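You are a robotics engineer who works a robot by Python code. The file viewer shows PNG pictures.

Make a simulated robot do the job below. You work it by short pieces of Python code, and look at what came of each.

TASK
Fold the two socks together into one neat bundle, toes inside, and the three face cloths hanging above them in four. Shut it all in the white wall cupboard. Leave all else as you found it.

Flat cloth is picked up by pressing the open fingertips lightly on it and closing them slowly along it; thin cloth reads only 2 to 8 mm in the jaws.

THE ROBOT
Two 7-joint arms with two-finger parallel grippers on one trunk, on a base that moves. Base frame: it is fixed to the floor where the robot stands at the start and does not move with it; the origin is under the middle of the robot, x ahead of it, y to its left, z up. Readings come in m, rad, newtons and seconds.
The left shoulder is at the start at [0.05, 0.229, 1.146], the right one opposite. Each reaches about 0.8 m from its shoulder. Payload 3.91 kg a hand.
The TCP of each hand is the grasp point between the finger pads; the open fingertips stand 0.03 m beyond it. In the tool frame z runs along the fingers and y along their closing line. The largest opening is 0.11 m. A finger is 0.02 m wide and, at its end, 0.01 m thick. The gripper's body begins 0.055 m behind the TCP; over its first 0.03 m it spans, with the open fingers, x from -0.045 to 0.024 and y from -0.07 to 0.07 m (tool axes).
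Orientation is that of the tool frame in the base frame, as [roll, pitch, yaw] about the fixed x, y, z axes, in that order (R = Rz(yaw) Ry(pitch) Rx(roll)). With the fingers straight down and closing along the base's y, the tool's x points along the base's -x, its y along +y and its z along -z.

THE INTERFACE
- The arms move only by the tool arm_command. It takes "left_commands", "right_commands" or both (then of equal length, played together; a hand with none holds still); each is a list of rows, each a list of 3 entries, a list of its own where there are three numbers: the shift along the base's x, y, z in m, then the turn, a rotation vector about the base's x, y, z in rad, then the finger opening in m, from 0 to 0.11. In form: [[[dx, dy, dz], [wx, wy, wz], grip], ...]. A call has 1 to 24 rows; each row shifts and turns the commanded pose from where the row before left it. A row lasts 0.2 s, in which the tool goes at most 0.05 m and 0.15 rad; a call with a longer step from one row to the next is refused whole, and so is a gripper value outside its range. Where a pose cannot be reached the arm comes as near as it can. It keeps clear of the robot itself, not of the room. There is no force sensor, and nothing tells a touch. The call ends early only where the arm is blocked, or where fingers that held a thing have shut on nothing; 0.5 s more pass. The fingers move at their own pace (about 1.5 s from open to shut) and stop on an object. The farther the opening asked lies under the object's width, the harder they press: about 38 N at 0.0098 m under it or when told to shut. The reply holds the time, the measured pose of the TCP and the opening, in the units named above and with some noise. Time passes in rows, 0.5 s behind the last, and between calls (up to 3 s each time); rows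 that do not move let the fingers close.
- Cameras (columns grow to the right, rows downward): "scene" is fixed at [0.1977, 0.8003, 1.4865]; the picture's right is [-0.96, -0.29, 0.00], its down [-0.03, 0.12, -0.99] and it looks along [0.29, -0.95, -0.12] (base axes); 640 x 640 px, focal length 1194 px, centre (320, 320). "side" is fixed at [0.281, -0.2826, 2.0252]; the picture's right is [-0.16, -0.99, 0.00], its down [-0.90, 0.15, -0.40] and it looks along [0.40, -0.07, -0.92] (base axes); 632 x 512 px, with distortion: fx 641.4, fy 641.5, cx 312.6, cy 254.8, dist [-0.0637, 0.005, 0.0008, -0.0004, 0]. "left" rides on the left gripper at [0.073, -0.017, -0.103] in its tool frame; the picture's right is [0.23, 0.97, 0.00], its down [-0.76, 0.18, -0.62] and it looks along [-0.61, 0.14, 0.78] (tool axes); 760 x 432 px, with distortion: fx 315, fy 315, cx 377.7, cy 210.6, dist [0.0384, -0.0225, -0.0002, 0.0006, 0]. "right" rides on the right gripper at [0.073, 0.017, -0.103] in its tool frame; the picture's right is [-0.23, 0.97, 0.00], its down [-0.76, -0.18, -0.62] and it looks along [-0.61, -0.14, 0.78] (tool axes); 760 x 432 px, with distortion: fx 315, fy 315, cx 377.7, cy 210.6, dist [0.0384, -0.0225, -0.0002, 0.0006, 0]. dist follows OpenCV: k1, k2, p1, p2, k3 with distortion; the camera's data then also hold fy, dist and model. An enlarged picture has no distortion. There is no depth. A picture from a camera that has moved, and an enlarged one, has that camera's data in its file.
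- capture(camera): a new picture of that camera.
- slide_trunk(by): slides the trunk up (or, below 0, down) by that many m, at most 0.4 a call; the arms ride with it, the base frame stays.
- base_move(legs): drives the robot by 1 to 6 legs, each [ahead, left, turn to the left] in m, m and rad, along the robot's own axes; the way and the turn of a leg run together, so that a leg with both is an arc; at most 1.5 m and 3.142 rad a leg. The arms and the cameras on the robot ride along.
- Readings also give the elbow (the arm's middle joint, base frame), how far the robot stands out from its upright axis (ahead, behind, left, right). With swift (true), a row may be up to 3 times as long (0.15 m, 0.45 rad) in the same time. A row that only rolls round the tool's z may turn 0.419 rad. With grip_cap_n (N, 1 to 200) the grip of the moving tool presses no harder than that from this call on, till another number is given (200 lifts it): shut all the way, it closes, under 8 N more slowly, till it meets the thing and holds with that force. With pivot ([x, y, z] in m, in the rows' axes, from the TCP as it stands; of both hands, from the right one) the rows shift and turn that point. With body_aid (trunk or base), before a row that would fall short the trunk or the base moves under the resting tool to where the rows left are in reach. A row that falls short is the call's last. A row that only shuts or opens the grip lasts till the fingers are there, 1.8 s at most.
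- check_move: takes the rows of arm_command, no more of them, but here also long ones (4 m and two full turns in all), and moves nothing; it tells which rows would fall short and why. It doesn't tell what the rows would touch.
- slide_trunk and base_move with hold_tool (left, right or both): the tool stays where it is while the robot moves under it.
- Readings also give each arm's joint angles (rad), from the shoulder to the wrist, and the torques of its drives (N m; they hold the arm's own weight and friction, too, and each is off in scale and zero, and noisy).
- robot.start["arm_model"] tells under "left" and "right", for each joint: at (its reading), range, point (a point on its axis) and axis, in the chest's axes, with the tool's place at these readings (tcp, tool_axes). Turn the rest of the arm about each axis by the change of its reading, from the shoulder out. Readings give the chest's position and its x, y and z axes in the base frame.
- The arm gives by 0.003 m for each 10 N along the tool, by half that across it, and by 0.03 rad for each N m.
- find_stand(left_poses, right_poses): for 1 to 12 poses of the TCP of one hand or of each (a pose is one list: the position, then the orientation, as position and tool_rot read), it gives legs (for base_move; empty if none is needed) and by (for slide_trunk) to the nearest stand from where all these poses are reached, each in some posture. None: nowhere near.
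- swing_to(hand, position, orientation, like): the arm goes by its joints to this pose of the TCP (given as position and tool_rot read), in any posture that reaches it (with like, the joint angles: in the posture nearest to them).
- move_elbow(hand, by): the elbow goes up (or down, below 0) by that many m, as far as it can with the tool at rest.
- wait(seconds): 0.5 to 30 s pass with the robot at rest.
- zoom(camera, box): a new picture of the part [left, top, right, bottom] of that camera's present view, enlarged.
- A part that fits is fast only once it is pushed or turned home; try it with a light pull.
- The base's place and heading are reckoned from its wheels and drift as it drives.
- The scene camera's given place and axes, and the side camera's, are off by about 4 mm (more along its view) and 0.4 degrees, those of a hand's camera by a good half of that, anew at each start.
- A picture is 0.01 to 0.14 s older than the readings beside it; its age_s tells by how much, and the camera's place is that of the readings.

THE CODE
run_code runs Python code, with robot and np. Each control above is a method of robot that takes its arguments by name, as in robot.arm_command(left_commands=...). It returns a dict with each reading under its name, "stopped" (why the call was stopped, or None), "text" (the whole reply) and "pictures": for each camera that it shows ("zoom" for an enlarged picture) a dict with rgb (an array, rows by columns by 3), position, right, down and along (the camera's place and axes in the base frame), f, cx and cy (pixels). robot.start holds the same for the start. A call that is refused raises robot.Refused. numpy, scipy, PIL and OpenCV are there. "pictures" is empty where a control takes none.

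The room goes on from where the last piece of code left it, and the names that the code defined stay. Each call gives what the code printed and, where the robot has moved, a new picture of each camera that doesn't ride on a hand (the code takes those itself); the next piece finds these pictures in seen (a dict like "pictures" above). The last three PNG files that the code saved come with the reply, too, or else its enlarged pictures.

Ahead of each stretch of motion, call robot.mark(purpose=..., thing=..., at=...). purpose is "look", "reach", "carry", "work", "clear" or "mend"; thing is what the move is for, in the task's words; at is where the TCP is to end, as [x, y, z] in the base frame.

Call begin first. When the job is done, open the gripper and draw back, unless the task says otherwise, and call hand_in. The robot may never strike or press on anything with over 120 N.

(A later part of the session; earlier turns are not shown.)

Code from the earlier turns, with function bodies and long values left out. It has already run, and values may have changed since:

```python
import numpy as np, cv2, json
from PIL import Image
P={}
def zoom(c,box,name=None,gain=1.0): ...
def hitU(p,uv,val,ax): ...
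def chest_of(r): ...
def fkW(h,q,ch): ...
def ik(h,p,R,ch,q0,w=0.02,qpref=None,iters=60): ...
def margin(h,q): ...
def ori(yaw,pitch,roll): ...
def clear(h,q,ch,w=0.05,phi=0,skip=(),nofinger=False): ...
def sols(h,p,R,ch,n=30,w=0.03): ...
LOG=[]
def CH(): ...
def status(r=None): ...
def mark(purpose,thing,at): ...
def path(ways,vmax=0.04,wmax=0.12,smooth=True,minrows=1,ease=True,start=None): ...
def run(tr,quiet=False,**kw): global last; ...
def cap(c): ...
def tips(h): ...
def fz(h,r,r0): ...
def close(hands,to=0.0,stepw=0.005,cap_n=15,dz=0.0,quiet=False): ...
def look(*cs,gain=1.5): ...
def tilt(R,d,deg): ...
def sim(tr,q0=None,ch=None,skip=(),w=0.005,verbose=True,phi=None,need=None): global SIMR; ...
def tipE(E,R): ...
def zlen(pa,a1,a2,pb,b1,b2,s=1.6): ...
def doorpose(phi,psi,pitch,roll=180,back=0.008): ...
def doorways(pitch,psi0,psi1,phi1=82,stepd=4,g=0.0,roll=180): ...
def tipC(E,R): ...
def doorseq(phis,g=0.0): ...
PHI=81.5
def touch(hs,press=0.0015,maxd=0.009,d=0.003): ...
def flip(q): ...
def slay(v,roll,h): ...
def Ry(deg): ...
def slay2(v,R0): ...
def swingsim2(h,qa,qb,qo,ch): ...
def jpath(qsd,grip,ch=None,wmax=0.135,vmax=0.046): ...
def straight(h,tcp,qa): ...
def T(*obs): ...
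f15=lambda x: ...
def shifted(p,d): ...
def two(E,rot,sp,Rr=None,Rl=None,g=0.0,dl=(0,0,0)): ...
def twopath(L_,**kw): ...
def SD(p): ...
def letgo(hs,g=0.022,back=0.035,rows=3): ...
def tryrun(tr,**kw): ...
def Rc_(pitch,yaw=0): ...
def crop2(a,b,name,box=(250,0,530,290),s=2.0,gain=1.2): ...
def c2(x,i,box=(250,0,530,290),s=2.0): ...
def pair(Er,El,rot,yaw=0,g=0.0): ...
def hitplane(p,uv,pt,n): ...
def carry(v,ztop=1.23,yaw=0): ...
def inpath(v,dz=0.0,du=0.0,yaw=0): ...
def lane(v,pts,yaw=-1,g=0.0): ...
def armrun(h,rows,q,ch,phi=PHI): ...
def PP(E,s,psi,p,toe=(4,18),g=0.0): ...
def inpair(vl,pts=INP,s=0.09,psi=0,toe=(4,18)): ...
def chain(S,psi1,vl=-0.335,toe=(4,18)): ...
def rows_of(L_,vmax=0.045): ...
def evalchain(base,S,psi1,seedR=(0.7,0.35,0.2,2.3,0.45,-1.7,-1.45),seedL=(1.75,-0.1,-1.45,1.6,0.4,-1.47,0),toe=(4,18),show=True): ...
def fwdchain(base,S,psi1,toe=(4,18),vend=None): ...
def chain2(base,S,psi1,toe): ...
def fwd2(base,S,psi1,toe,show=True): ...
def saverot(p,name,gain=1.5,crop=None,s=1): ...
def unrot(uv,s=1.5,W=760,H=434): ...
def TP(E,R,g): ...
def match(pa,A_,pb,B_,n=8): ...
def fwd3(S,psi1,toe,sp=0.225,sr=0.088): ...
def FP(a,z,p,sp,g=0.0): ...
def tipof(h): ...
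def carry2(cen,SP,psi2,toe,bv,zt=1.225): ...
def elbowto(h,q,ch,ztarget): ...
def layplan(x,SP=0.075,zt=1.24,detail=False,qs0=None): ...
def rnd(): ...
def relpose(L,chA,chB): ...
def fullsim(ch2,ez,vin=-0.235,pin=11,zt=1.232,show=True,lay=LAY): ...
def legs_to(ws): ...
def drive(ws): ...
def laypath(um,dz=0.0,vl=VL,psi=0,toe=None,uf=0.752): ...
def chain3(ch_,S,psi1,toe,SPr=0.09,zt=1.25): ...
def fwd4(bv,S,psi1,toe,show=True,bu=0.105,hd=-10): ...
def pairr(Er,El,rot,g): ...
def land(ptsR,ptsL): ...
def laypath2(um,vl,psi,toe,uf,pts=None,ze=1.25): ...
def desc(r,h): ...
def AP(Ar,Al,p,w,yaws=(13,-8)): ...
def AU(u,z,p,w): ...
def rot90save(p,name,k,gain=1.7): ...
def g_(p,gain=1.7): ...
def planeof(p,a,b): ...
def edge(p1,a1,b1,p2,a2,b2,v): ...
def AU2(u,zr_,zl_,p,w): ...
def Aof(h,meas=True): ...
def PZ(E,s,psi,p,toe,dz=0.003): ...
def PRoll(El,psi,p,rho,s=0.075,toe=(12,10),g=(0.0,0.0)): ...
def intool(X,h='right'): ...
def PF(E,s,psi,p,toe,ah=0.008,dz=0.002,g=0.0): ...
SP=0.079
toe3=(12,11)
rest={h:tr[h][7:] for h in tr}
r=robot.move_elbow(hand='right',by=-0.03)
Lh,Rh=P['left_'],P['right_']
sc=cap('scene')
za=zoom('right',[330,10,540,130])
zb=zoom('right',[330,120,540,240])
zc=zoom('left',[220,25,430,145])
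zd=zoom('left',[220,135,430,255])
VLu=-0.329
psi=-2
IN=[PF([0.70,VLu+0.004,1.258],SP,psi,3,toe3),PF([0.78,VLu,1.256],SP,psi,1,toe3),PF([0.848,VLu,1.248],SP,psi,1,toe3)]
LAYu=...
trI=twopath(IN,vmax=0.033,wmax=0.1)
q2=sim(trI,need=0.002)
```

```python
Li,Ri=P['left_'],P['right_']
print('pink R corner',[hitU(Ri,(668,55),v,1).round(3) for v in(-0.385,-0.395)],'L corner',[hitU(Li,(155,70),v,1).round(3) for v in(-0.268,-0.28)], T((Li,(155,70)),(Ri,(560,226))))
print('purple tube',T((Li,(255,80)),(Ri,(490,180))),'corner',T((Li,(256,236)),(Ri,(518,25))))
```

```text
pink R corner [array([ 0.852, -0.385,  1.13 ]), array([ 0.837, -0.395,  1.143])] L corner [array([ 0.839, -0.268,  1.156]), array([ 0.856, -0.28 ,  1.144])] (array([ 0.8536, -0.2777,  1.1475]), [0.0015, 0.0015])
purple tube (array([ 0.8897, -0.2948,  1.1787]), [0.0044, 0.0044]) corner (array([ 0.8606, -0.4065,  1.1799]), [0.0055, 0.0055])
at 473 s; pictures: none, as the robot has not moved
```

```python
VLu=-0.324
LAYu=[PF([u,VLu,z],SP,psi,p,toe3) for u,z,p in[(0.846,1.216,2),(0.828,1.205,6),(0.804,1.197,13),(0.786,1.189,20),(0.774,1.182,26)]]
trA=twopath(LAYu[:3],vmax=0.016,wmax=0.1); sim(trA,need=0.005)
run(trA,grip_cap_n=30)
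look('left','right',gain=1.8)
```

```text
sim right 6 rows err 0.0 margin 0.52 clear (0.02, 'ctop:body', 0) dq 0.12 q [ 1.11  0.17 -0.15  1.35  0.53 -1.1  -1.66] elb [ 0.39 -0.39  1.03]
 sim left 6 rows err 0.0 margin 0.13 clear (0.024, 'ctop:body', 0) dq 0.11 q [ 1.94 -0.16 -1.89  0.92  0.75 -0.96 -0.04] elb [0.46 0.04 1.25]
 arms (0.027, 'body-body', 0)
t 474.6 stopped None chest [ 0.107 -0.062  1.15 ] -0.178
  left [ 0.7725 -0.2799  1.2031] cmd-meas [ 0.0005  0.0022 -0.0006] [-0.001  0.01   0.009] w 0.0106 q [ 1.95 -0.17 -1.91  0.93  0.75 -0.94 -0.02] elb [0.46 0.04 1.26] tau [13.79, 3.23, 6.3, -4.83, -0.61, -0.56, 0.03]
  right [ 0.7789 -0.3686  1.205 ] cmd-meas [-0.0012 -0.0003 -0.0003] [ 0.001  0.004 -0.006] w 0.0101 q [ 1.11  0.17 -0.16  1.35  0.55 -1.09 -1.66] elb [ 0.39 -0.4   1.03] tau [15.54, 1.48, 3.57, 5.44, -0.39, 0.63, -0.01]
at 475 s; pictures: scene, side, left1.png, right1.png
```

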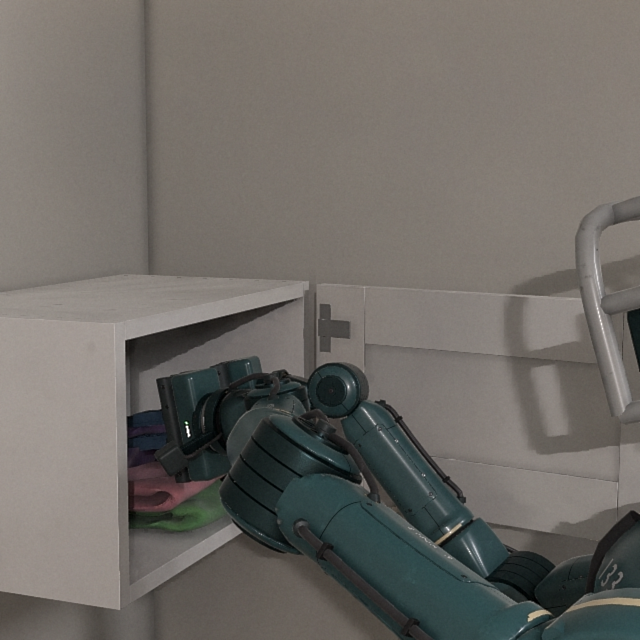

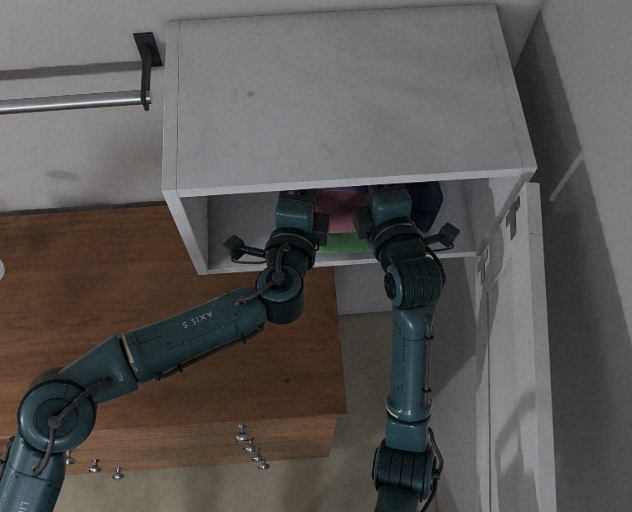

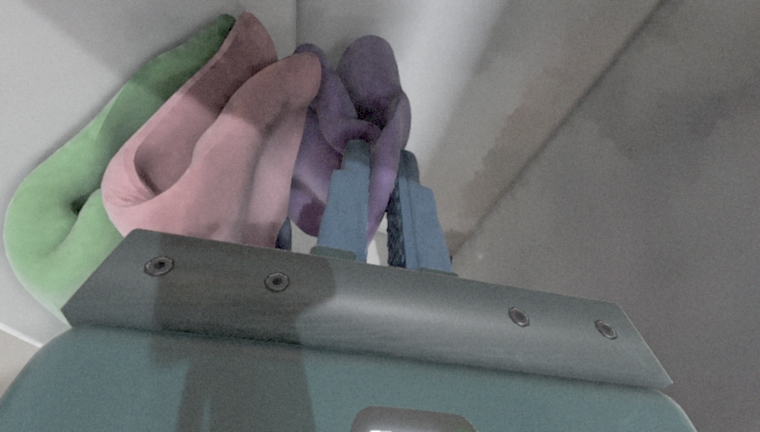

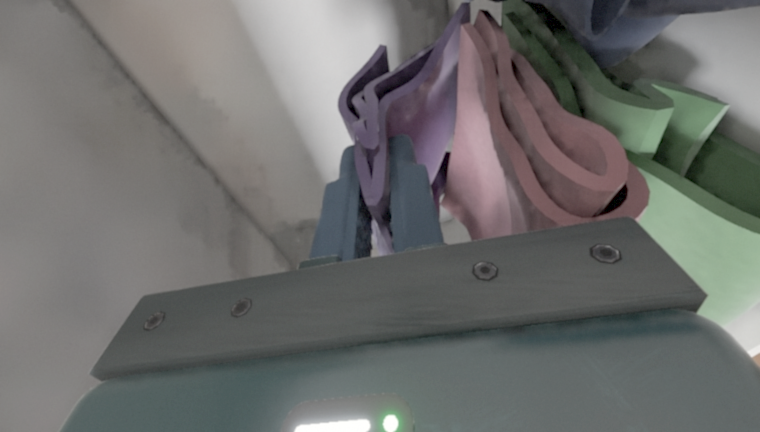

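```python
status(); print(tipof('left'), tipof('right'))
zr=zoom('right',[320,0,680,250],'z2.png',gain=1.9); zl=zoom('left',[150,10,470,250],'z1.png',gain=1.9)
```

```text
t 474.6 stopped None chest [ 0.107 -0.062  1.15 ] -0.178
  left [ 0.7725 -0.2799  1.2031] cmd-meas [ 0.0005  0.0022 -0.0006] [-0.001  0.01   0.009] w 0.0106 q [ 1.95 -0.17 -1.91  0.93  0.75 -0.94 -0.02] elb [0.46 0.04 1.26] tau [13.79, 3.23, 6.3, -4.83, -0.61, -0.56, 0.03]
  right [ 0.7789 -0.3686  1.205 ] cmd-meas [-0.0012 -0.0003 -0.0003] [ 0.001  0.004 -0.006] w 0.0101 q [ 1.11  0.17 -0.16  1.35  0.55 -1.09 -1.66] elb [ 0.39 -0.4   1.03] tau [15.54, 1.48, 3.57, 5.44, -0.39, 0.63, -0.01]
[ 0.8015 -0.2844  1.1959] [ 0.8065 -0.3636  1.1981]
at 475 s; pictures: z2.png, z1.png
```

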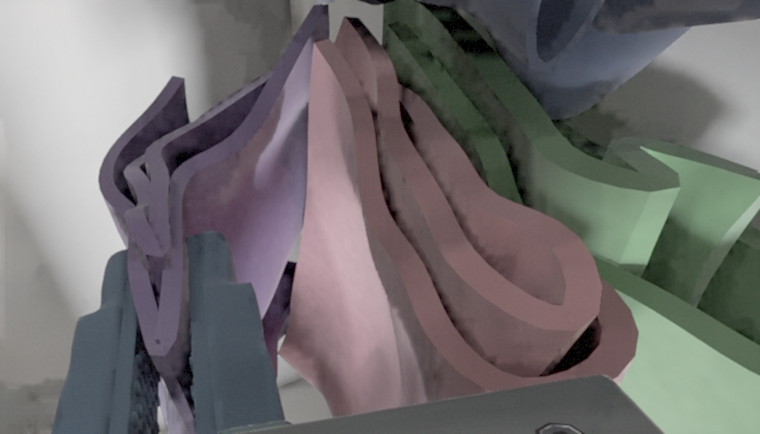

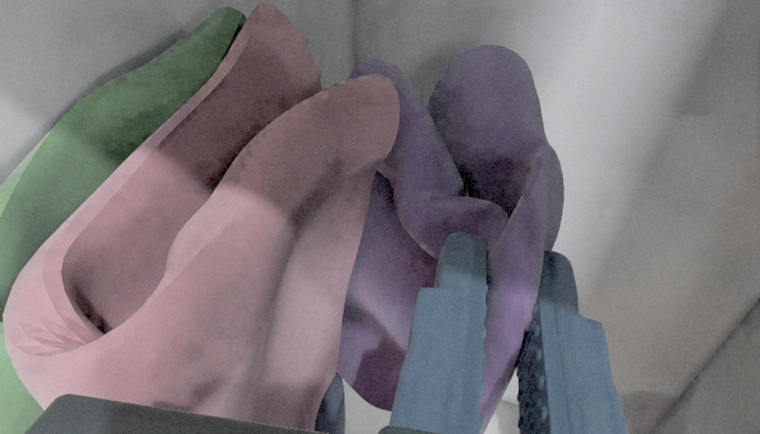

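```python
mark('carry','purple face cloth',[0.748,VLu,1.195])
trB=twopath(LAYu[3:],vmax=0.016,wmax=0.1); sim(trB,need=0.005)
run(trB,grip_cap_n=30)
look('left','right',gain=1.8); zs=zoom('scene',[100,370,300,570],'z3.png',gain=1.8)
```

```text
sim right 4 rows err 0.0 margin 0.58 clear (0.037, 'ctop:body', 2) dq 0.1 q [ 1.16  0.2  -0.18  1.39  0.55 -1.38 -1.56] elb [ 0.39 -0.4   1.05]
 sim left 4 rows err 0.0 margin 0.24 clear (0.033, 'cleft:cam', 0) dq 0.08 q [ 1.97 -0.15 -1.8   0.95  1.01 -1.05 -0.2 ] elb [0.46 0.04 1.26]
 arms (0.027, 'body-body', 0)
t 476.0 stopped None chest [ 0.107 -0.062  1.15 ] -0.178
  left [ 0.7452 -0.2796  1.1951] cmd-meas [ 0.0003  0.0018 -0.0004] [0.    0.008 0.007] w 0.0104 q [ 1.97 -0.15 -1.8   0.95  1.   -1.04 -0.2 ] elb [0.46 0.04 1.26] tau [13.22, 3.41, 6.41, -3.65, -0.61, -0.36, 0.05]
  right [ 0.7503 -0.3687  1.1954] cmd-meas [-0.0006 -0.0003 -0.0003] [ 0.001  0.011 -0.007] w 0.0101 q [ 1.15  0.19 -0.16  1.39  0.55 -1.38 -1.58] elb [ 0.39 -0.4   1.04] tau [14.88, 1.41, 3.19, 5.58, -0.51, 0.53, 0.09]
at 476 s; pictures: scene, side, left1.png, right1.png, z3.png
```

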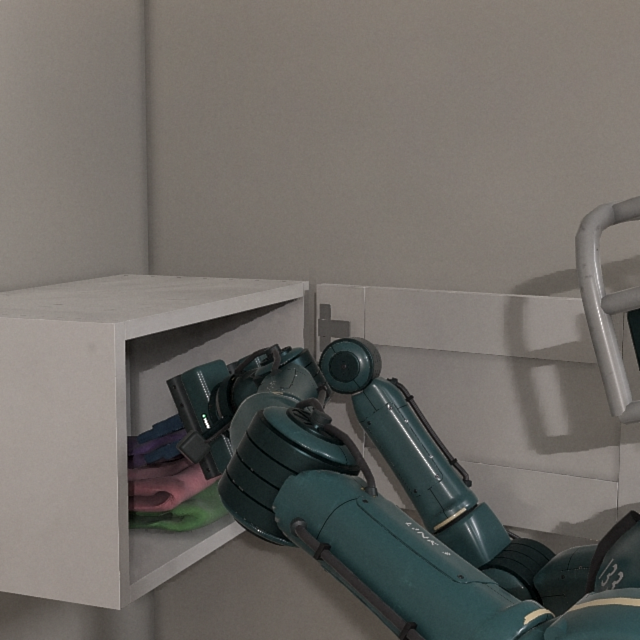

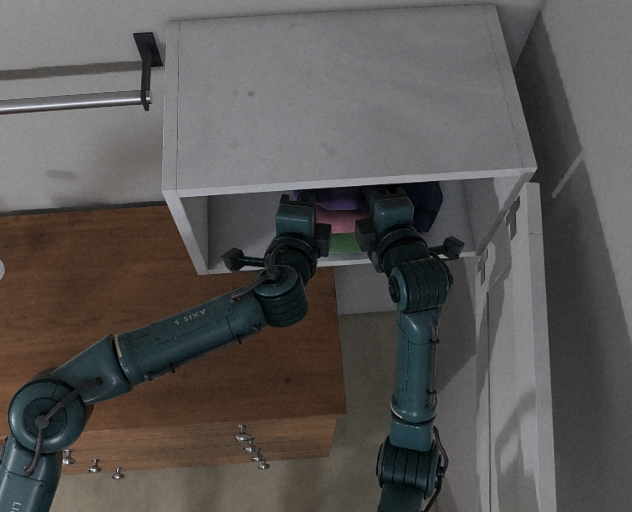

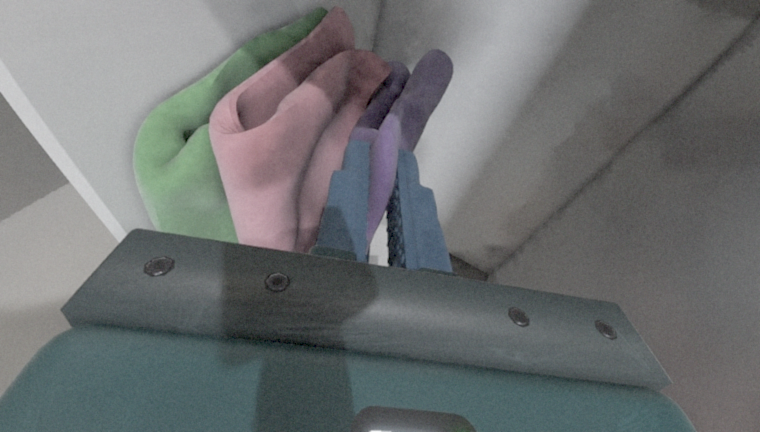

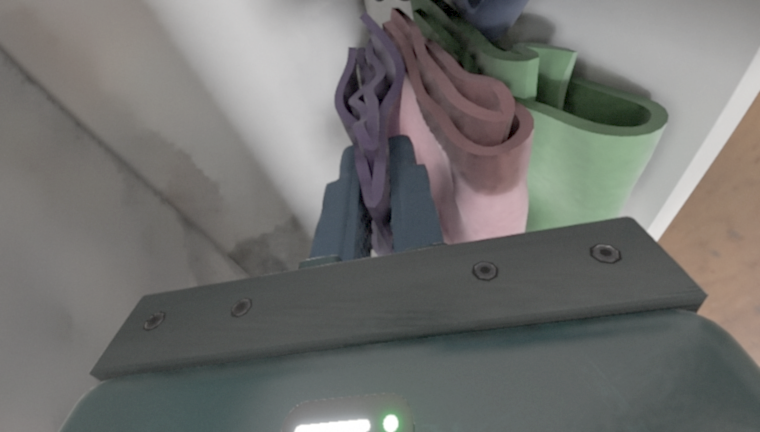

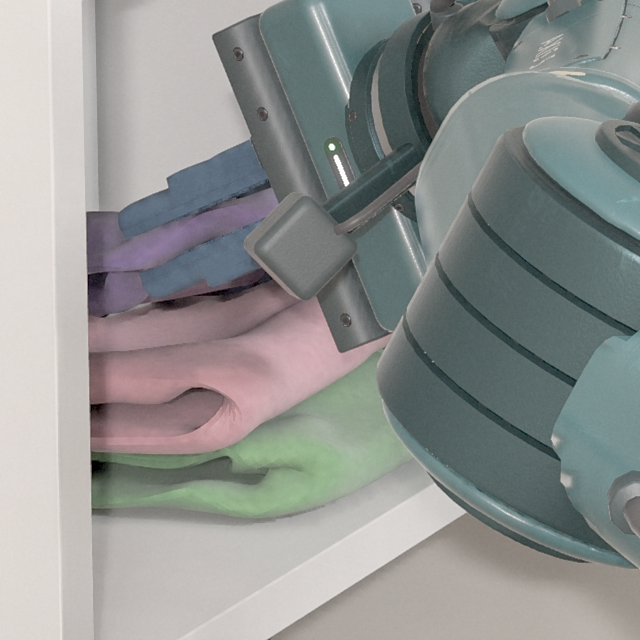

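```python
trR=letgo(['right','left'],g=0.032,back=0.07,rows=4)
for h in trR:
    p1,R,g=trR[h][0]
    trR[h]=trR[h][:2]+[(p1+np.array([-0.072*(i+1)/4,0,[0.002,0.004,0.006,0.009][i]]),R,g) for i in range(4)]
sim(trR,need=0.005)
mark('clear','purple face cloth',trR['right'][-1][0])
run(trR)
look('left','right',gain=1.8); zs=zoom('scene',[100,370,300,570],'z3.png',gain=1.8)
```

```text
sim right 6 rows err 0.0 margin 0.42 clear (0.025, 'ctop:body', 2) dq 0.09 q [ 1.09  0.25 -0.13  1.68  0.58 -1.59 -1.48] elb [ 0.37 -0.42  1.03]
 sim left 6 rows err 0.0 margin 0.24 clear (0.027, 'ctop:body', 0) dq 0.1 q [ 2.07 -0.09 -1.75  1.22  1.01 -1.22 -0.05] elb [0.46 0.06 1.29]
 arms (0.027, 'body-body', 0)
t 477.6 stopped None chest [ 0.107 -0.062  1.15 ] -0.178
  left [ 0.6782 -0.278   1.2138] cmd-meas [ 0.      0.     -0.0004] [ 0.002  0.003 -0.003] w 0.0324 q [ 2.08 -0.1  -1.77  1.22  1.02 -1.21 -0.04] elb [0.45 0.06 1.3 ] tau [12.77, 2.1, 7.68, -3.64, -0.63, 0.08, -0.08]
  right [ 0.682  -0.3693  1.214 ] cmd-meas [ 0.0005  0.0002 -0.    ] [0.002 0.002 0.004] w 0.0322 q [ 1.09  0.25 -0.13  1.68  0.58 -1.58 -1.47] elb [ 0.37 -0.42  1.03] tau [14.3, 0.05, 2.23, 4.14, -0.03, 0.72, -0.08]
at 478 s; pictures: scene, side, left1.png, right1.png, z3.png
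```

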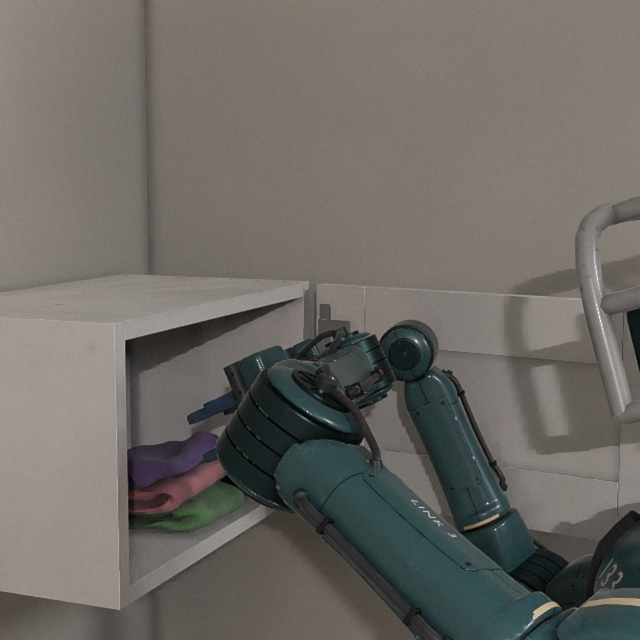

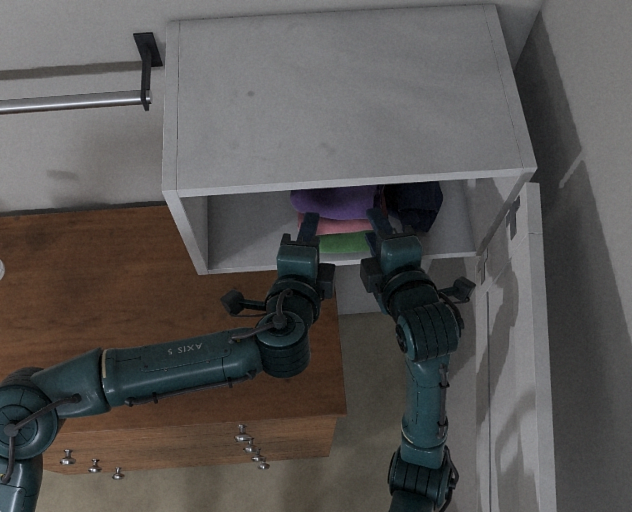

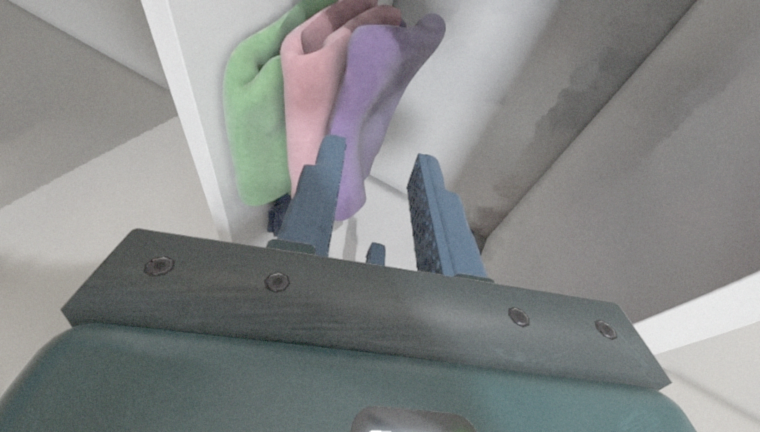

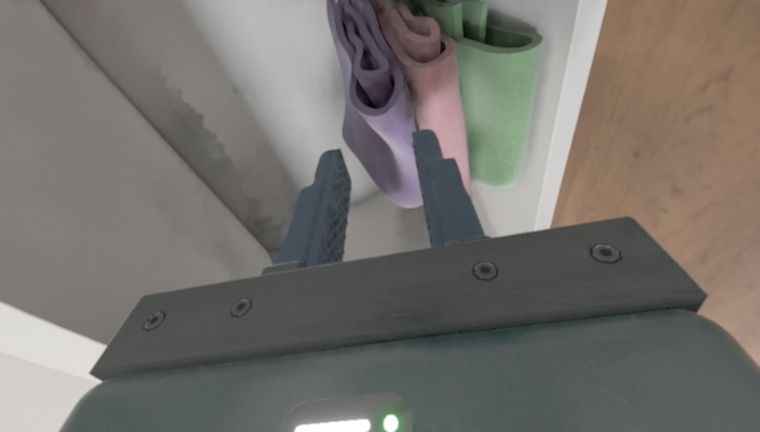

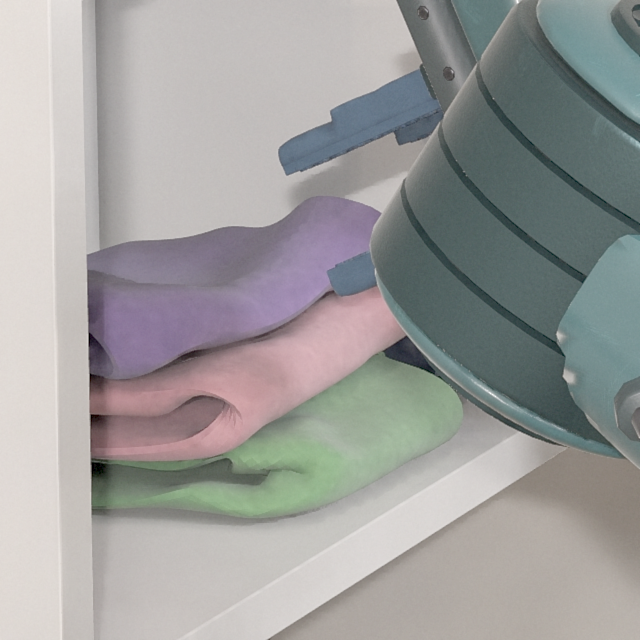

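```python
Lf,Rf=P['left_'],P['right_']
za=zoom('right',[300,0,560,148]); zb=zoom('left',[210,0,470,148])
Image.fromarray(g_(za,2.0)).save('z2.png'); Image.fromarray(g_(zb,1.9)).save('z1.png')
zc=zoom('side',[270,170,460,290],'z3.png',gain=2.0)
for h,p,pts in(('R',Rf,((541,40),(530,130),(515,183))),('L',Lf,((223,85),(232,160),(243,200)))):
    print(h,[hitU(p,uv,1.118,2).round(3) for uv in pts])
print('edge',[hitU(Rf,uv,1.105,2).round(3) for uv in((578,5),(536,225))],[hitU(Lf,uv,1.10,2).round(3) for uv in((166,5),(233,238))])
```

```text
R [array([ 0.697, -0.388,  1.118]), array([ 0.696, -0.341,  1.118]), array([ 0.702, -0.296,  1.118])]
L [array([ 0.693, -0.28 ,  1.118]), array([ 0.69 , -0.327,  1.118]), array([ 0.692, -0.367,  1.118])]
edge [array([ 0.693, -0.398,  1.105]), array([ 0.691, -0.251,  1.105])] [array([ 0.688, -0.251,  1.1  ]), array([ 0.69 , -0.429,  1.1  ])]
at 478 s; pictures: z2.png, z1.png, z3.png
```

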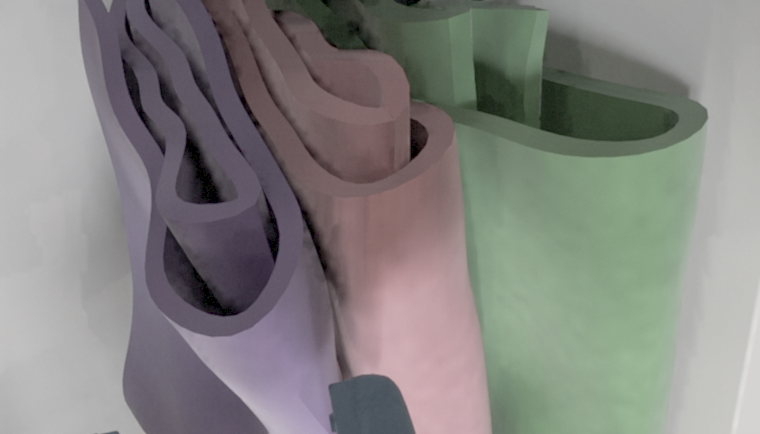

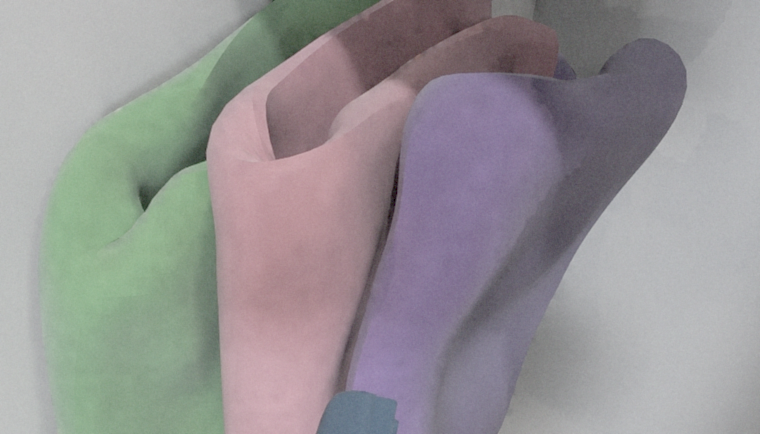

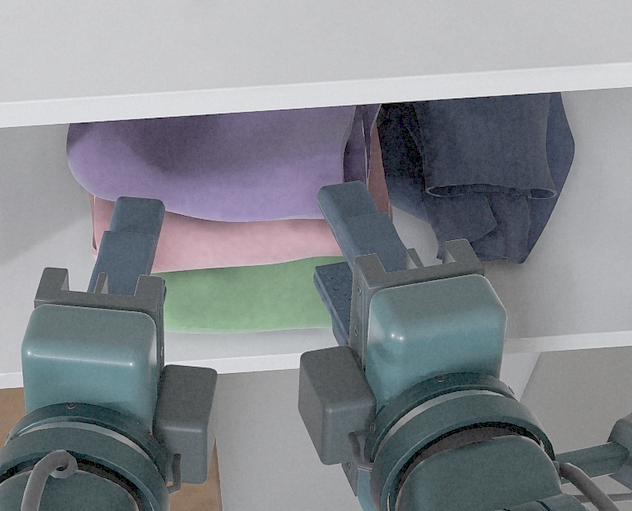

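```python
am=robot.start['arm_model']['right']; print([j['range'] for j in (am['joints'] if 'joints' in am else am)] if isinstance(am,(list,dict)) and 'joints' in am else am)
for r in LOG:
    if r['time']<45: print(r['time'],'L',desc(r,'left'),'| R',desc(r,'right'),chest_of(r)[0].round(2),np.round(r['right_joint angles'],2))
```

```text
{'at': [0.20804, 2.50717, 0.40631, 1.57149, -0.51732, 2.00713, -2.77542], 'range': [[-1.15192, 2.96706], [-0.40143, 2.56563], [-2.56563, 2.56563], [0.03491, 2.51327], [-2.86234, 2.86234], [-2.00713, 2.00713], [-3.00197, 3.00197]], 'point': [[0.05, -0.1646, 0.0], [0.05, -0.229, 0.0], [0.0345, -0.2841, 0.0733], [0.0154, -0.4064, 0.2527], [0.0937, -0.3876, 0.3086], [0.2672, -0.3226, 0.394], [0.267, -0.3226, 0.339]], 'axis': [[0.0, -1.0, 0.0], [-0.9784, 0.0, -0.2066], [-0.1664, -0.5927, 0.788], [-0.4992, 0.7398, 0.451], [0.8505, 0.3188, 0.4185], [-0.3519, 0.936, 0.0021], [-0.005, 0.0003, -1.0]], 'slides': [False, False, False, False, False, False, False], 'tcp': [0.2663, -0.3225, 0.204], 'tool_axes': [[-1.0, 0.0066, 0.005], [0.0066, 1.0, 0.0003], [-0.005, 0.0003, -1.0]]}
10.3 L [ 0.542 -0.088  0.92 ] y  51 p 83 r    2 w0.0504 | R [ 0.793 -0.218  0.878] y  16 p 38 r  180 w0.0496 [0.15 0.04 1.05] [ 1.09  0.94 -1.03  1.69 -2.2   0.9   0.47]
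11.8 L [ 0.571 -0.124  0.867] y  50 p 83 r    1 w0.0504 | R [ 0.885 -0.185  0.879] y  13 p 38 r  180 w0.0496 [0.15 0.04 1.05] [ 1.22  0.62 -1.07  1.24 -2.23  0.88  0.37]
12.4 L [ 0.571 -0.124  0.864] y  50 p 83 r    1 w0.0504 | R [ 0.885 -0.186  0.876] y  13 p 38 r  180 w0.0496 [0.15 0.04 1.05] [ 1.22  0.62 -1.07  1.24 -2.24  0.88  0.37]
12.9 L [ 0.571 -0.124  0.863] y  50 p 83 r    1 w0.0504 | R [ 0.885 -0.186  0.874] y  13 p 38 r  180 w0.0496 [0.15 0.04 1.05] [ 1.22  0.62 -1.07  1.24 -2.24  0.87  0.37]
13.6 L [ 0.571 -0.124  0.861] y  50 p 83 r    1 w0.0504 | R [ 0.885 -0.186  0.872] y  13 p 38 r  180 w0.0496 [0.15 0.04 1.05] [ 1.21  0.62 -1.07  1.24 -2.24  0.87  0.37]
14.0 L [ 0.571 -0.124  0.86 ] y  49 p 83 r   -0 w0.0504 | R [ 0.885 -0.186  0.872] y  13 p 38 r  180 w0.0496 [0.15 0.04 1.05] [ 1.21  0.62 -1.07  1.24 -2.24  0.87  0.37]
14.5 L [ 0.571 -0.124  0.86 ] y  49 p 83 r   -0 w0.0504 | R [ 0.885 -0.186  0.872] y  13 p 38 r  180 w0.0494 [0.15 0.04 1.05] [ 1.21  0.62 -1.07  1.24 -2.24  0.86  0.38]
19.6 L [ 0.572 -0.124  0.86 ] y  46 p 83 r   -3 w0.0040 | R [ 0.885 -0.186  0.872] y  13 p 38 r  180 w0.0041 [0.15 0.04 1.05] [ 1.21  0.62 -1.07  1.24 -2.25  0.86  0.39]
22.3 L [0.568 0.035 0.91 ] y  55 p 85 r    2 w0.0038 | R [ 0.884 -0.006  0.907] y  17 p 33 r  180 w0.0040 [0.15 0.04 1.05] [ 1.26  0.29 -1.1   1.21 -2.53  0.94  0.64]
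23.7 L [0.588 0.02  0.899] y  55 p 85 r    2 w0.0038 | R [ 0.882 -0.004  0.901] y  17 p 35 r  180 w0.0040 [0.15 0.04 1.05] [ 1.27  0.27 -1.11  1.19 -2.5   0.96  0.61]
25.1 L [0.582 0.048 0.864] y  50 p 87 r   -2 w0.0038 | R [0.882 0.026 0.877] y  16 p 38 r  180 w0.0040 [0.15 0.04 1.05] [ 1.27  0.17 -1.13  1.08 -2.52  0.98  0.64]
27.1 L [0.562 0.058 0.862] y  46 p 87 r   -6 w0.0500 | R [0.885 0.019 0.876] y  16 p 38 r  180 w0.0499 [0.15 0.04 1.05] [ 1.27  0.18 -1.13  1.08 -2.52  0.97  0.63]
29.3 L [0.562 0.059 0.861] y  45 p 87 r   -7 w0.0500 | R [ 0.711 -0.2    0.902] y  22 p 38 r  180 w0.0499 [0.15 0.04 1.05] [ 1.03  1.14 -0.97  2.02 -2.14  0.93  0.52]
32.0 L [0.578 0.046 0.861] y  45 p 87 r   -7 w0.0068 | R [ 0.712 -0.201  0.902] y  22 p 38 r  180 w0.0499 [0.15 0.04 1.05] [ 1.03  1.13 -0.97  2.01 -2.14  0.94  0.52]
34.8 L [ 0.725 -0.023  0.877] y -22 p 78 r  -90 w0.0066 | R [ 0.712 -0.2    0.902] y  22 p 38 r  180 w0.0499 [0.15 0.04 1.05] [ 1.03  1.13 -0.97  2.01 -2.14  0.93  0.52]
36.5 L [ 0.737 -0.028  0.881] y -22 p 78 r  -90 w0.0335 | R [ 0.712 -0.201  0.902] y  22 p 38 r  180 w0.0499 [0.15 0.04 1.05] [ 1.03  1.13 -0.97  2.01 -2.14  0.93  0.52]
38.9 L [0.603 0.193 0.96 ] y  39 p 80 r   -1 w0.0586 | R [ 0.712 -0.201  0.901] y  22 p 38 r  180 w0.0499 [0.15 0.04 1.05] [ 1.03  1.13 -0.97  2.01 -2.14  0.93  0.52]
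41.3 L [0.604 0.193 0.96 ] y  40 p 80 r   -1 w0.0586 | R [0.887 0.021 0.889] y  14 p 46 r  180 w0.0439 [0.15 0.04 1.05] [ 1.37  0.1  -1.13  0.91 -2.36  1.08  0.53]
42.6 L [0.603 0.193 0.96 ] y  40 p 80 r   -1 w0.0586 | R [0.886 0.024 0.874] y  15 p 46 r -180 w0.0406 [0.15 0.04 1.05] [ 1.35  0.09 -1.14  0.91 -2.37  1.05  0.54]
at 478 s; pictures: none, as the robot has not moved
```

```python
def relch(x,chA,chB): return relpose((x,),chA,chB)[0]
def plan_door(bu,bv,hd,pitch,psis,Wr,verbose=True,zt=1.15):
    chD=(np.array([bu,bv,zt]),np.radians(hd)); ch0=CH()
    t1=path({'right':Wr,'left':Wl},vmax=0.04,wmax=0.13); q1=sim(t1,verbose=verbose); r1=dict(SIMR)
    st={h:relch(t1[h][-1],ch0,chD) for h in t1}
    ph,Rh_=doorpose(81.5,psis[0],pitch,roll=0)
    way=[(np.array([0.40,-0.27,1.17]),ori(-32,pitch+2,-15),0.028),(np.array([0.215,-0.42,1.17]),ori(-42,pitch+2,0),0.028),(np.array([0.172,-0.485,1.18]),ori(-30,pitch,0),0.028),(ph-Rh_[:,2]*0.052,Rh_,0.028),(ph,Rh_,0.028)]
    t2=path({'right':way},vmax=0.04,wmax=0.13,start=st); q2=sim(t2,q0=q1,ch=chD,verbose=verbose); r2=dict(SIMR)
    phis=np.linspace(81.5,0,21); t3={'right':[doorpose(f,psis[1]+(psis[0]-psis[1])*f/81.5,pitch,roll=0)+(0.0,) for f in phis]}
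    q3=sim(t3,q0=q2,ch=chD,phi=phis,verbose=verbose); r3=dict(SIMR)
    return t1,t2,t3,(r1,r2,r3)
Wl=[TP([0.665,-0.26,1.195],ori(-13,26,90),0.04),TP([0.61,-0.08,1.15],ori(-10,28,90),0.05)]
Wr=[TP([0.665,-0.36,1.195],ori(8,24,-88),0.03),TP([0.62,-0.35,1.16],ori(-8,18,-55),0.028)]
for pitch in(22,10):
    for bv in(0.20,):
        print('---',pitch,bv); o=plan_door(0.10,bv,0,pitch,(-4,-8),Wr)
```

```text
--- 22 0.2
 sim right 8 rows err 0.0 margin 0.29 clear (0.024, 'door:fore', 0) dq 0.14 q [ 0.76  0.1  -0.16  2.22  0.05 -1.71 -0.78] elb [ 0.34 -0.36  0.94]
 sim left 8 rows err 0.0 margin 0.33 clear (0.06, 'ctop:body', 0) dq 0.17 q [ 2.21  0.51 -1.82  2.18  0.98 -1.44  0.19] elb [0.44 0.25 1.31]
 arms (0.029, 'body-body', 0)
 sim right 23 rows err 0.0244 margin 0.0 clear (0.016, 'door:body', 22) dq 0.38 q [-0.48  1.11  1.99  1.29  1.47 -1.86 -0.73] elb [ 0.09 -0.31  1.05]
 arms (0.162, 'body-body', 0)
 sim right 21 rows err 0.0048 margin 0.0 clear (0.016, 'door:body', 0) dq 0.17 q [-0.66  1.91  0.94  2.12  0.86 -1.03  1.24] elb [ 0.23 -0.32  1.24]
 arms (0.283, 'body-body', 20)
--- 10 0.2
 sim right 8 rows err 0.0 margin 0.29 clear (0.024, 'door:fore', 0) dq 0.14 q [ 0.76  0.1  -0.16  2.22  0.05 -1.71 -0.78] elb [ 0.34 -0.36  0.94]
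 sim left 8 rows err 0.0 margin 0.33 clear (0.06, 'ctop:body', 0) dq 0.17 q [ 2.21  0.51 -1.82  2.18  0.98 -1.44  0.19] elb [0.44 0.25 1.31]
 arms (0.029, 'body-body', 0)
 sim right 23 rows err 0.0465 margin 0.0 clear (0.028, 'door:body', 22) dq 0.24 q [-0.16  1.07  1.91  1.33  1.42 -1.87 -0.77] elb [ 0.12 -0.31  1.02]
 arms (0.163, 'body-body', 0)
 sim right 21 rows err 0.0269 margin 0.0 clear (0.028, 'door:body', 0) dq 0.2 q [ 0.73  0.92 -0.22  2.2   0.41 -1.34  0.71] elb [ 0.29 -0.27  1.02]
 arms (0.283, 'body-body', 20)
at 478 s; pictures: none, as the robot has not moved
```

```python
chD=(np.array([0.10,0.20,1.15]),0.0)
for zt in(1.15,1.05):
  chD=(np.array([0.10,0.20,zt]),0.0)
  for pitch in(22,):
    ph,Rh_=doorpose(81.5,-4,pitch,roll=0)
    for q in sols('right',ph,Rh_,chD,n=40):
        phis=np.linspace(81.5,0,21); qq=q.copy(); mm=9; ee=0; cl=(9,)
        for f in phis:
            p,R=doorpose(f,-8+4*f/81.5,pitch,roll=0); qq,e,er=ik('right',p,R,chD,qq,w=0.005,iters=20); mm=min(mm,margin('right',qq)); ee=max(ee,e); cl=min(cl,clear('right',qq,chD,0.012,f,(),nofinger=True))
        print(zt,pitch,q.round(2),'elb',fkW('right',q,chD)[2][3].round(2),'->',qq.round(2),'margin %.2f err %.4f'%(mm,ee),cl)
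```

```text
1.15 22 [-0.08  2.4  -1.87  1.29  1.41  1.66  1.09] elb [ 0.16 -0.25  1.37] -> [-0.25  2.15  0.39  2.12  0.87 -0.8   1.49] margin 0.00 err 0.1240 (0.012, 'door:upper')
1.15 22 [-0.27  2.35 -1.94  1.29 -1.54 -1.81 -2.06] elb [ 0.2  -0.26  1.35] -> [-0.27  2.12  0.43  2.12 -2.27  0.82 -1.68] margin 0.00 err 0.1604 (0.012, 'door:upper')
1.15 22 [-0.27  1.15  1.94  1.29  1.33 -1.96 -0.75] elb [ 0.11 -0.32  1.05] -> [-0.48  1.97  0.72  2.12  0.87 -0.96  1.31] margin 0.00 err 0.0040 (0.016, 'door:body')
1.15 22 [ 0.89  2.47 -1.45  1.29  0.24  1.1   1.6 ] elb [-0.03 -0.24  1.3 ] -> [-0.09  2.57 -0.2   2.05 -0.4  -0.25  3.  ] margin 0.00 err 0.0335 (0.016, 'door:body')
1.15 22 [ 0.39  2.47 -1.67  1.29  0.9   1.32  1.24] elb [ 0.06 -0.24  1.36] -> [-0.25  2.15  0.39  2.12  0.87 -0.8   1.49] margin 0.00 err 0.1240 (0.012, 'door:upper')
1.15 22 [ 0.75  2.48 -1.51  1.29 -2.7  -1.14 -1.66] elb [-0.01 -0.24  1.32] -> [-0.25  2.15  0.39  2.12 -2.28  0.8  -1.65] margin 0.00 err 0.0803 (-0.011, 'handle:body')
1.15 22 [2.85 0.8  1.2  1.29 1.62 1.82 1.08] elb [ 0.2  -0.26  1.35] -> [ 2.76 -0.39  2.55  2.12  2.31  0.67  1.12] margin 0.00 err 0.0040 (0.016, 'door:body')
1.15 22 [ 1.19  2.42 -1.32  1.29 -0.2   1.09  1.87] elb [-0.05 -0.25  1.24] -> [-0.09  2.57 -0.2   2.05 -0.4  -0.25  3.  ] margin 0.00 err 0.0335 (0.016, 'door:body')
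1.15 22 [ 1.79  2.27 -1.13  1.29  2.18 -1.35 -0.86] elb [-0.03 -0.28  1.12] -> [ 1.22  1.17 -0.74  2.12  0.74 -1.36  0.91] margin 0.00 err 0.0040 (0.016, 'door:body')
1.15 22 [ 1.41  2.37 -1.24  1.29  2.63 -1.15 -1.09] elb [-0.06 -0.26  1.19] -> [ 1.22  1.17 -0.74  2.12  0.74 -1.36  0.91] margin 0.00 err 0.0040 (0.016, 'door:body')
1.15 22 [-0.99  0.98  2.05  1.29 -1.3   1.57  2.39] elb [ 0.01 -0.3   1.07] -> [-0.09  2.57 -0.2   2.05 -0.4  -0.25  3.  ] margin 0.00 err 0.0916 (0.016, 'door:body')
1.15 22 [-0.96  0.99  2.05  1.29  1.82 -1.59 -0.75] elb [ 0.02 -0.3   1.07] -> [-1.08  1.86  1.43  2.12  0.83 -1.14  1.13] margin 0.00 err 0.0040 (0.016, 'door:body')
1.15 22 [-0.27  1.15  1.94  1.29 -1.81  1.96  2.39] elb [ 0.11 -0.32  1.05] -> [ 0.85  0.23  0.29  2.11 -2.86  1.8   3.  ] margin 0.00 err 0.0399 (0.016, 'door:body')
1.15 22 [ 2.67  0.85  1.15  1.29 -1.33 -1.96 -2.04] elb [ 0.23 -0.27  1.32] -> [ 1.11 -0.4   0.6   2.12 -0.39 -1.73 -0.7 ] margin 0.00 err 0.0327 (0.016, 'door:body')
1.15 22 [ 1.52  2.34 -1.2   1.29 -0.66  1.2   2.14] elb [-0.05 -0.26  1.17] -> [-0.09  2.57 -0.2   2.05 -0.4  -0.25  3.  ] margin 0.00 err 0.0335 (0.016, 'door:body')
1.05 22 [ 1.65  2.04 -0.65  1.09  1.96 -1.6  -0.7 ] elb [ 0.02 -0.31  1.06] -> [ 1.43  0.96 -0.6   1.93  0.81 -1.62  0.69] margin 0.21 err 0.0000 (0.016, 'door:body')
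1.05 22 [-0.95  1.35  2.5   1.09 -1.69  1.91  2.49] elb [ 0.09 -0.33  1.03] -> [ 0.05  2.57 -0.11  1.86 -0.4   0.1   3.  ] margin 0.00 err 0.0976 (0.016, 'door:body')
1.05 22 [ 2.82  0.75  1.02  1.09 -1.35 -1.97 -1.78] elb [ 0.21 -0.25  1.26] -> [ 1.46 -0.4   0.64  1.93 -0.6  -1.79 -0.73] margin 0.00 err 0.0222 (0.016, 'door:body')
1.05 22 [-0.86  1.37  2.46  1.09  1.39 -1.95 -0.66] elb [ 0.1  -0.34  1.03] -> [-1.    1.98  1.63  1.93  1.06 -1.29  0.93] margin 0.06 err 0.0000 (0.016, 'door:body')
1.05 22 [2.93 0.71 1.11 1.09 1.63 1.88 1.35] elb [ 0.19 -0.24  1.27] -> [ 1.46 -0.4   0.64  1.93  2.54  1.79  2.41] margin 0.00 err 0.0222 (0.016, 'door:body')
1.05 22 [ 0.23  2.54 -1.68  1.09  1.03  1.52  1.44] elb [ 0.09 -0.22  1.29] -> [ 0.01  2.56  0.15  1.93  1.42 -0.48  1.28] margin 0.00 err 0.2044 (0.016, 'door:body')
1.05 22 [-0.12  2.46 -1.96  1.09  1.5   1.8   1.35] elb [ 0.17 -0.24  1.28] -> [ 0.01  2.56  0.15  1.93  1.42 -0.48  1.28] margin 0.00 err 0.2044 (0.016, 'door:body')
1.05 22 [ 1.09  2.36 -0.99  1.09 -0.35  1.28  2.11] elb [-0.03 -0.26  1.16] -> [ 0.05  2.57 -0.11  1.86 -0.4   0.1   3.  ] margin 0.00 err 0.0384 (0.016, 'door:body')
1.05 22 [ 2.33  1.76 -0.7   1.09  1.37 -1.96 -0.66] elb [ 0.11 -0.34  1.03] -> [ 2.04  1.16 -1.39  1.93  1.03 -1.33  0.9 ] margin 0.05 err 0.0000 (0.016, 'door:body')
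at 478 s; pictures: none, as the robot has not moved
```

```python
def plan_door(bu,bv,hd,pitch,psis,Wr,ez,verbose=False,zt=1.15):
    chD=(np.array([bu,bv,zt]),np.radians(hd)); ch0=CH()
    t1=path({'right':Wr,'left':Wl},vmax=0.04,wmax=0.13); q1=sim(t1,verbose=verbose); r1=dict(SIMR)
    st={h:relch(t1[h][-1],ch0,chD) for h in t1}
    if ez: q1['right']=elbowto('right',q1['right'],chD,ez)
    t2=door_reach(pitch,psis,st); q2=sim(t2,q0=q1,ch=chD,verbose=verbose); r2=dict(SIMR)
    phis=np.linspace(81.5,0,21); t3={'right':[doorpose(f,psis[1]+(psis[0]-psis[1])*f/81.5,pitch,roll=0)+(0.0,) for f in phis]}
    q3=sim(t3,q0=q2,ch=chD,phi=phis,verbose=verbose); r3=dict(SIMR)
    return t1,t2,t3,(r1,r2,r3),(q1['right'],q2['right'],q3['right'])
def door_reach(pitch,psis,st=None):
    ph,Rh_=doorpose(81.5,psis[0],pitch,roll=0)
    way=[(np.array([0.42,-0.25,1.17]),ori(-35,pitch+2,-15),0.028),(np.array([0.215,-0.42,1.17]),ori(-45,pitch+2,0),0.028),(np.array([0.172,-0.485,1.18]),ori(-32,pitch,0),0.028),(ph-Rh_[:,2]*0.052,Rh_,0.028),(ph,Rh_,0.028)]
    return path({'right':way},vmax=0.04,wmax=0.13,start=st)
fmt=lambda r:'err %.4f cl %.3f m %.2f dq %.2f'%(r['err'],r['clear'],r['margin'],r['dq'])
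for bu,bv,hd in((0.10,0.26,-10),(0.07,0.26,-10),(0.07,0.24,-10),(0.07,0.26,0)):
  for pitch in(22,14):
    for ez in(None,1.1):
        o=plan_door(bu,bv,hd,pitch,(-6,-10),Wr,ez); print(bu,bv,hd,pitch,ez,'|',fmt(o[3][1]),'|',fmt(o[3][2]),o[4][1].round(2))
```

```text
0.1 0.26 -10 22 None | err 0.0000 cl 0.014 m 0.00 dq 0.31 | err 0.0000 cl 0.014 m 0.00 dq 0.29 [ 2.27  0.87  1.37  1.01 -0.99 -1.92 -1.79]
0.1 0.26 -10 22 1.1 | err 0.0000 cl 0.014 m 0.00 dq 0.56 | err 0.0000 cl 0.014 m 0.18 dq 0.38 [ 1.6   1.92 -1.13  1.01  2.28 -1.27 -0.99]
0.1 0.26 -10 14 None | err 0.0000 cl 0.023 m 0.00 dq 0.24 | err 0.0000 cl 0.023 m 0.00 dq 0.20 [ 0.7   1.15  1.22  1.04  1.02 -1.89 -0.96]
0.1 0.26 -10 14 1.1 | err 0.0000 cl 0.023 m 0.00 dq 0.74 | err 0.0000 cl 0.023 m 0.13 dq 0.39 [ 1.83  1.94 -1.3   1.04  2.33 -1.21 -1.03]
0.07 0.26 -10 22 None | err 0.0000 cl 0.014 m 0.00 dq 0.22 | err 0.0000 cl 0.014 m 0.00 dq 0.21 [ 0.72  1.19  1.02  1.02  1.04 -1.85 -0.91]
0.07 0.26 -10 22 1.1 | err 0.0000 cl 0.014 m 0.06 dq 0.69 | err 0.0000 cl 0.014 m 0.24 dq 0.39 [ 1.58  1.87 -1.13  1.02  2.28 -1.22 -0.96]
0.07 0.26 -10 14 None | err 0.0000 cl 0.023 m 0.00 dq 0.22 | err 0.0000 cl 0.023 m 0.00 dq 0.20 [ 0.89  1.09  1.13  1.06  0.89 -1.9  -0.99]
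0.07 0.26 -10 14 1.1 | err 0.0000 cl 0.023 m 0.00 dq 0.41 | err 0.0000 cl 0.023 m 0.05 dq 0.35 [ 0.46  2.14 -1.17  1.06  0.6   1.08  1.45]
0.07 0.24 -10 22 None | err 0.0000 cl 0.014 m 0.00 dq 0.27 | err 0.0105 cl 0.014 m 0.00 dq 0.36 [ 2.23  0.75  1.43  1.16 -1.01 -1.92 -1.83]
0.07 0.24 -10 22 1.1 | err 0.0000 cl 0.014 m 0.03 dq 0.71 | err 0.0000 cl 0.014 m 0.19 dq 0.38 [ 1.6   1.94 -1.17  1.16  2.29 -1.16 -0.91]
0.07 0.24 -10 14 None | err 0.0000 cl 0.023 m 0.00 dq 0.22 | err 0.0000 cl 0.023 m 0.00 dq 0.18 [ 0.73  1.05  1.17  1.19  1.02 -1.89 -0.89]
0.07 0.24 -10 14 1.1 | err 0.0000 cl 0.023 m 0.00 dq 1.09 | err 0.0000 cl 0.023 m 0.00 dq 0.18 [ 1.18  2.06 -1.19  1.19 -0.22  0.95  1.87]
0.07 0.26 0 22 None | err 0.0000 cl 0.014 m 0.00 dq 0.31 | err 0.0000 cl 0.014 m 0.10 dq 0.25 [-0.14  1.31  1.83  0.96  1.15 -1.85 -0.93]
0.07 0.26 0 22 1.1 | err 0.0000 cl 0.014 m 0.00 dq 0.36 | err 0.0000 cl 0.014 m 0.18 dq 0.22 [ 1.83  2.03 -1.06  0.96  2.02 -1.42 -0.94]
0.07 0.26 0 14 None | err 0.0000 cl 0.023 m 0.00 dq 0.24 | err 0.0000 cl 0.023 m 0.05 dq 0.21 [ 0.14  1.26  1.75  1.    1.1  -1.87 -0.97]
0.07 0.26 0 14 1.1 | err 0.0000 cl 0.023 m 0.00 dq 0.41 | err 0.0000 cl 0.023 m 0.12 dq 0.21 [ 2.08  2.04 -1.16  1.    1.98 -1.4  -0.95]
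at 478 s; pictures: none, as the robot has not moved
```

```python
chD=(np.array([0.07,0.26,1.15]),0.0); pitch=22; psis=(-6,-10)
t1=path({'right':Wr,'left':Wl},vmax=0.04,wmax=0.13); q1=sim(t1,verbose=False); st={h:relch(t1[h][-1],CH(),chD) for h in t1}
print(st['right'][0],q1['right'].round(2))
for ez in(1.1,1.2):
    q=elbowto('right',q1['right'],chD,ez); print('ez',ez,q.round(2))
    t2=door_reach(pitch,psis,st)
    for i,(p,R,g) in enumerate(t2['right']):
        q,e,er=ik('right',p,R,chD,q,w=0.005,iters=20)
        if i%2==0: print(i,p.round(2),q.round(2),fkW('right',q,chD)[2][3].round(2),'m%.2f'%margin('right',q),clear('right',q,chD,g,PHI,(),nofinger=True))
```

```text
[0.5974 0.0659 1.1693] [ 0.76  0.1  -0.16  2.22  0.05 -1.71 -0.78]
ez 1.1 [ 1.27  0.87 -0.92  2.22  0.51 -1.44  0.09]
0 [0.59 0.05 1.17] [ 1.24  0.93 -0.9   2.25  0.51 -1.45  0.14] [ 0.31 -0.21  1.1 ] m0.27 (0.165, 'trunk:body')
2 [ 0.56 -0.03  1.17] [ 1.14  1.16 -0.78  2.35  0.55 -1.45  0.34] [ 0.25 -0.25  1.11] m0.17 (0.163, 'trunk:body')
4 [ 0.52 -0.1   1.17] [ 1.04  1.44 -0.67  2.41  0.63 -1.38  0.57] [ 0.17 -0.27  1.14] m0.10 (0.144, 'door:upper')
6 [ 0.48 -0.17  1.17] [ 1.    1.78 -0.68  2.43  0.74 -1.22  0.84] [ 0.08 -0.27  1.19] m0.08 (0.185, 'door:upper')
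8 [ 0.44 -0.23  1.17] [ 1.07  2.05 -0.8   2.41  0.86 -1.08  0.98] [ 0.01 -0.25  1.22] m0.10 (0.219, 'trunk:body')
10 [ 0.39 -0.28  1.17] [ 1.18  2.28 -0.96  2.38  0.95 -0.91  0.98] [-0.05 -0.22  1.23] m0.13 (0.171, 'door:body')
12 [ 0.32 -0.33  1.17] [ 1.27  2.51 -1.1   2.33  1.07 -0.72  0.84] [-0.11 -0.17  1.23] m0.06 (0.115, 'door:body')
14 [ 0.26 -0.38  1.17] [ 1.64  2.56 -1.21  2.22  1.25 -0.87  0.47] [-0.13 -0.15  1.14] m0.00 (0.078, 'door:body')
16 [ 0.2  -0.43  1.17] [ 1.85  2.56 -1.21  2.    1.42 -0.98  0.13] [-0.12 -0.15  1.09] m0.00 (0.08, 'door:body')
18 [ 0.17 -0.49  1.18] [ 1.89  2.43 -1.15  1.56  1.8  -1.11 -0.47] [-0.1  -0.18  1.09] m0.13 (0.077, 'door:body')
20 [ 0.18 -0.52  1.21] [ 1.83  2.21 -1.02  1.16  1.97 -1.37 -0.79] [-0.05 -0.23  1.12] m0.36 (0.055, 'rwall:body')
22 [ 0.22 -0.53  1.2 ] [ 1.79  2.04 -0.99  0.93  2.02 -1.47 -0.95] [-0.01 -0.25  1.13] m0.52 (0.035, 'rwall:body')
ez 1.2 [ 1.84  0.99 -1.58  2.22  0.61 -1.25  0.41]
0 [0.59 0.05 1.17] [ 1.83  1.04 -1.57  2.25  0.6  -1.26  0.44] [ 0.29 -0.23  1.19] m0.27 (0.165, 'trunk:body')
2 [ 0.56 -0.03  1.17] [ 1.83  1.27 -1.54  2.35  0.6  -1.3   0.56] [ 0.23 -0.26  1.18] m0.17 (0.152, 'door:upper')
4 [ 0.52 -0.1   1.17] [ 1.84  1.49 -1.51  2.41  0.65 -1.32  0.65] [ 0.16 -0.28  1.16] m0.10 (0.146, 'door:upper')
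6 [ 0.48 -0.17  1.17] [ 1.87  1.7  -1.47  2.43  0.72 -1.33  0.71] [ 0.1  -0.28  1.15] m0.08 (0.172, 'door:upper')
8 [ 0.44 -0.23  1.17] [ 1.9   1.88 -1.43  2.41  0.82 -1.35  0.73] [ 0.05 -0.27  1.13] m0.10 (0.21, 'door:fore')
10 [ 0.39 -0.28  1.17] [ 1.95  2.08 -1.39  2.38  0.92 -1.3   0.66] [-0.01 -0.25  1.1 ] m0.13 (0.171, 'door:body')
12 [ 0.32 -0.33  1.17] [ 1.99  2.3  -1.33  2.33  1.04 -1.23  0.5 ] [-0.06 -0.21  1.08] m0.18 (0.115, 'door:body')
14 [ 0.26 -0.38  1.17] [ 2.03  2.45 -1.26  2.22  1.17 -1.19  0.33] [-0.09 -0.18  1.05] m0.11 (0.078, 'door:body')
16 [ 0.2  -0.43  1.17] [ 2.05  2.5  -1.21  2.    1.33 -1.16  0.09] [-0.09 -0.17  1.05] m0.06 (0.08, 'door:body')
18 [ 0.17 -0.49  1.18] [ 2.05  2.38 -1.12  1.56  1.67 -1.24 -0.44] [-0.07 -0.2   1.06] m0.18 (0.077, 'door:body')
20 [ 0.18 -0.52  1.21] [ 1.96  2.16 -0.99  1.16  1.83 -1.46 -0.76] [-0.03 -0.24  1.1 ] m0.41 (0.055, 'rwall:body')
22 [ 0.22 -0.53  1.2 ] [ 1.92  2.   -0.96  0.93  1.88 -1.54 -0.92] [ 0.01 -0.26  1.12] m0.47 (0.035, 'rwall:body')
at 478 s; pictures: none, as the robot has not moved
```

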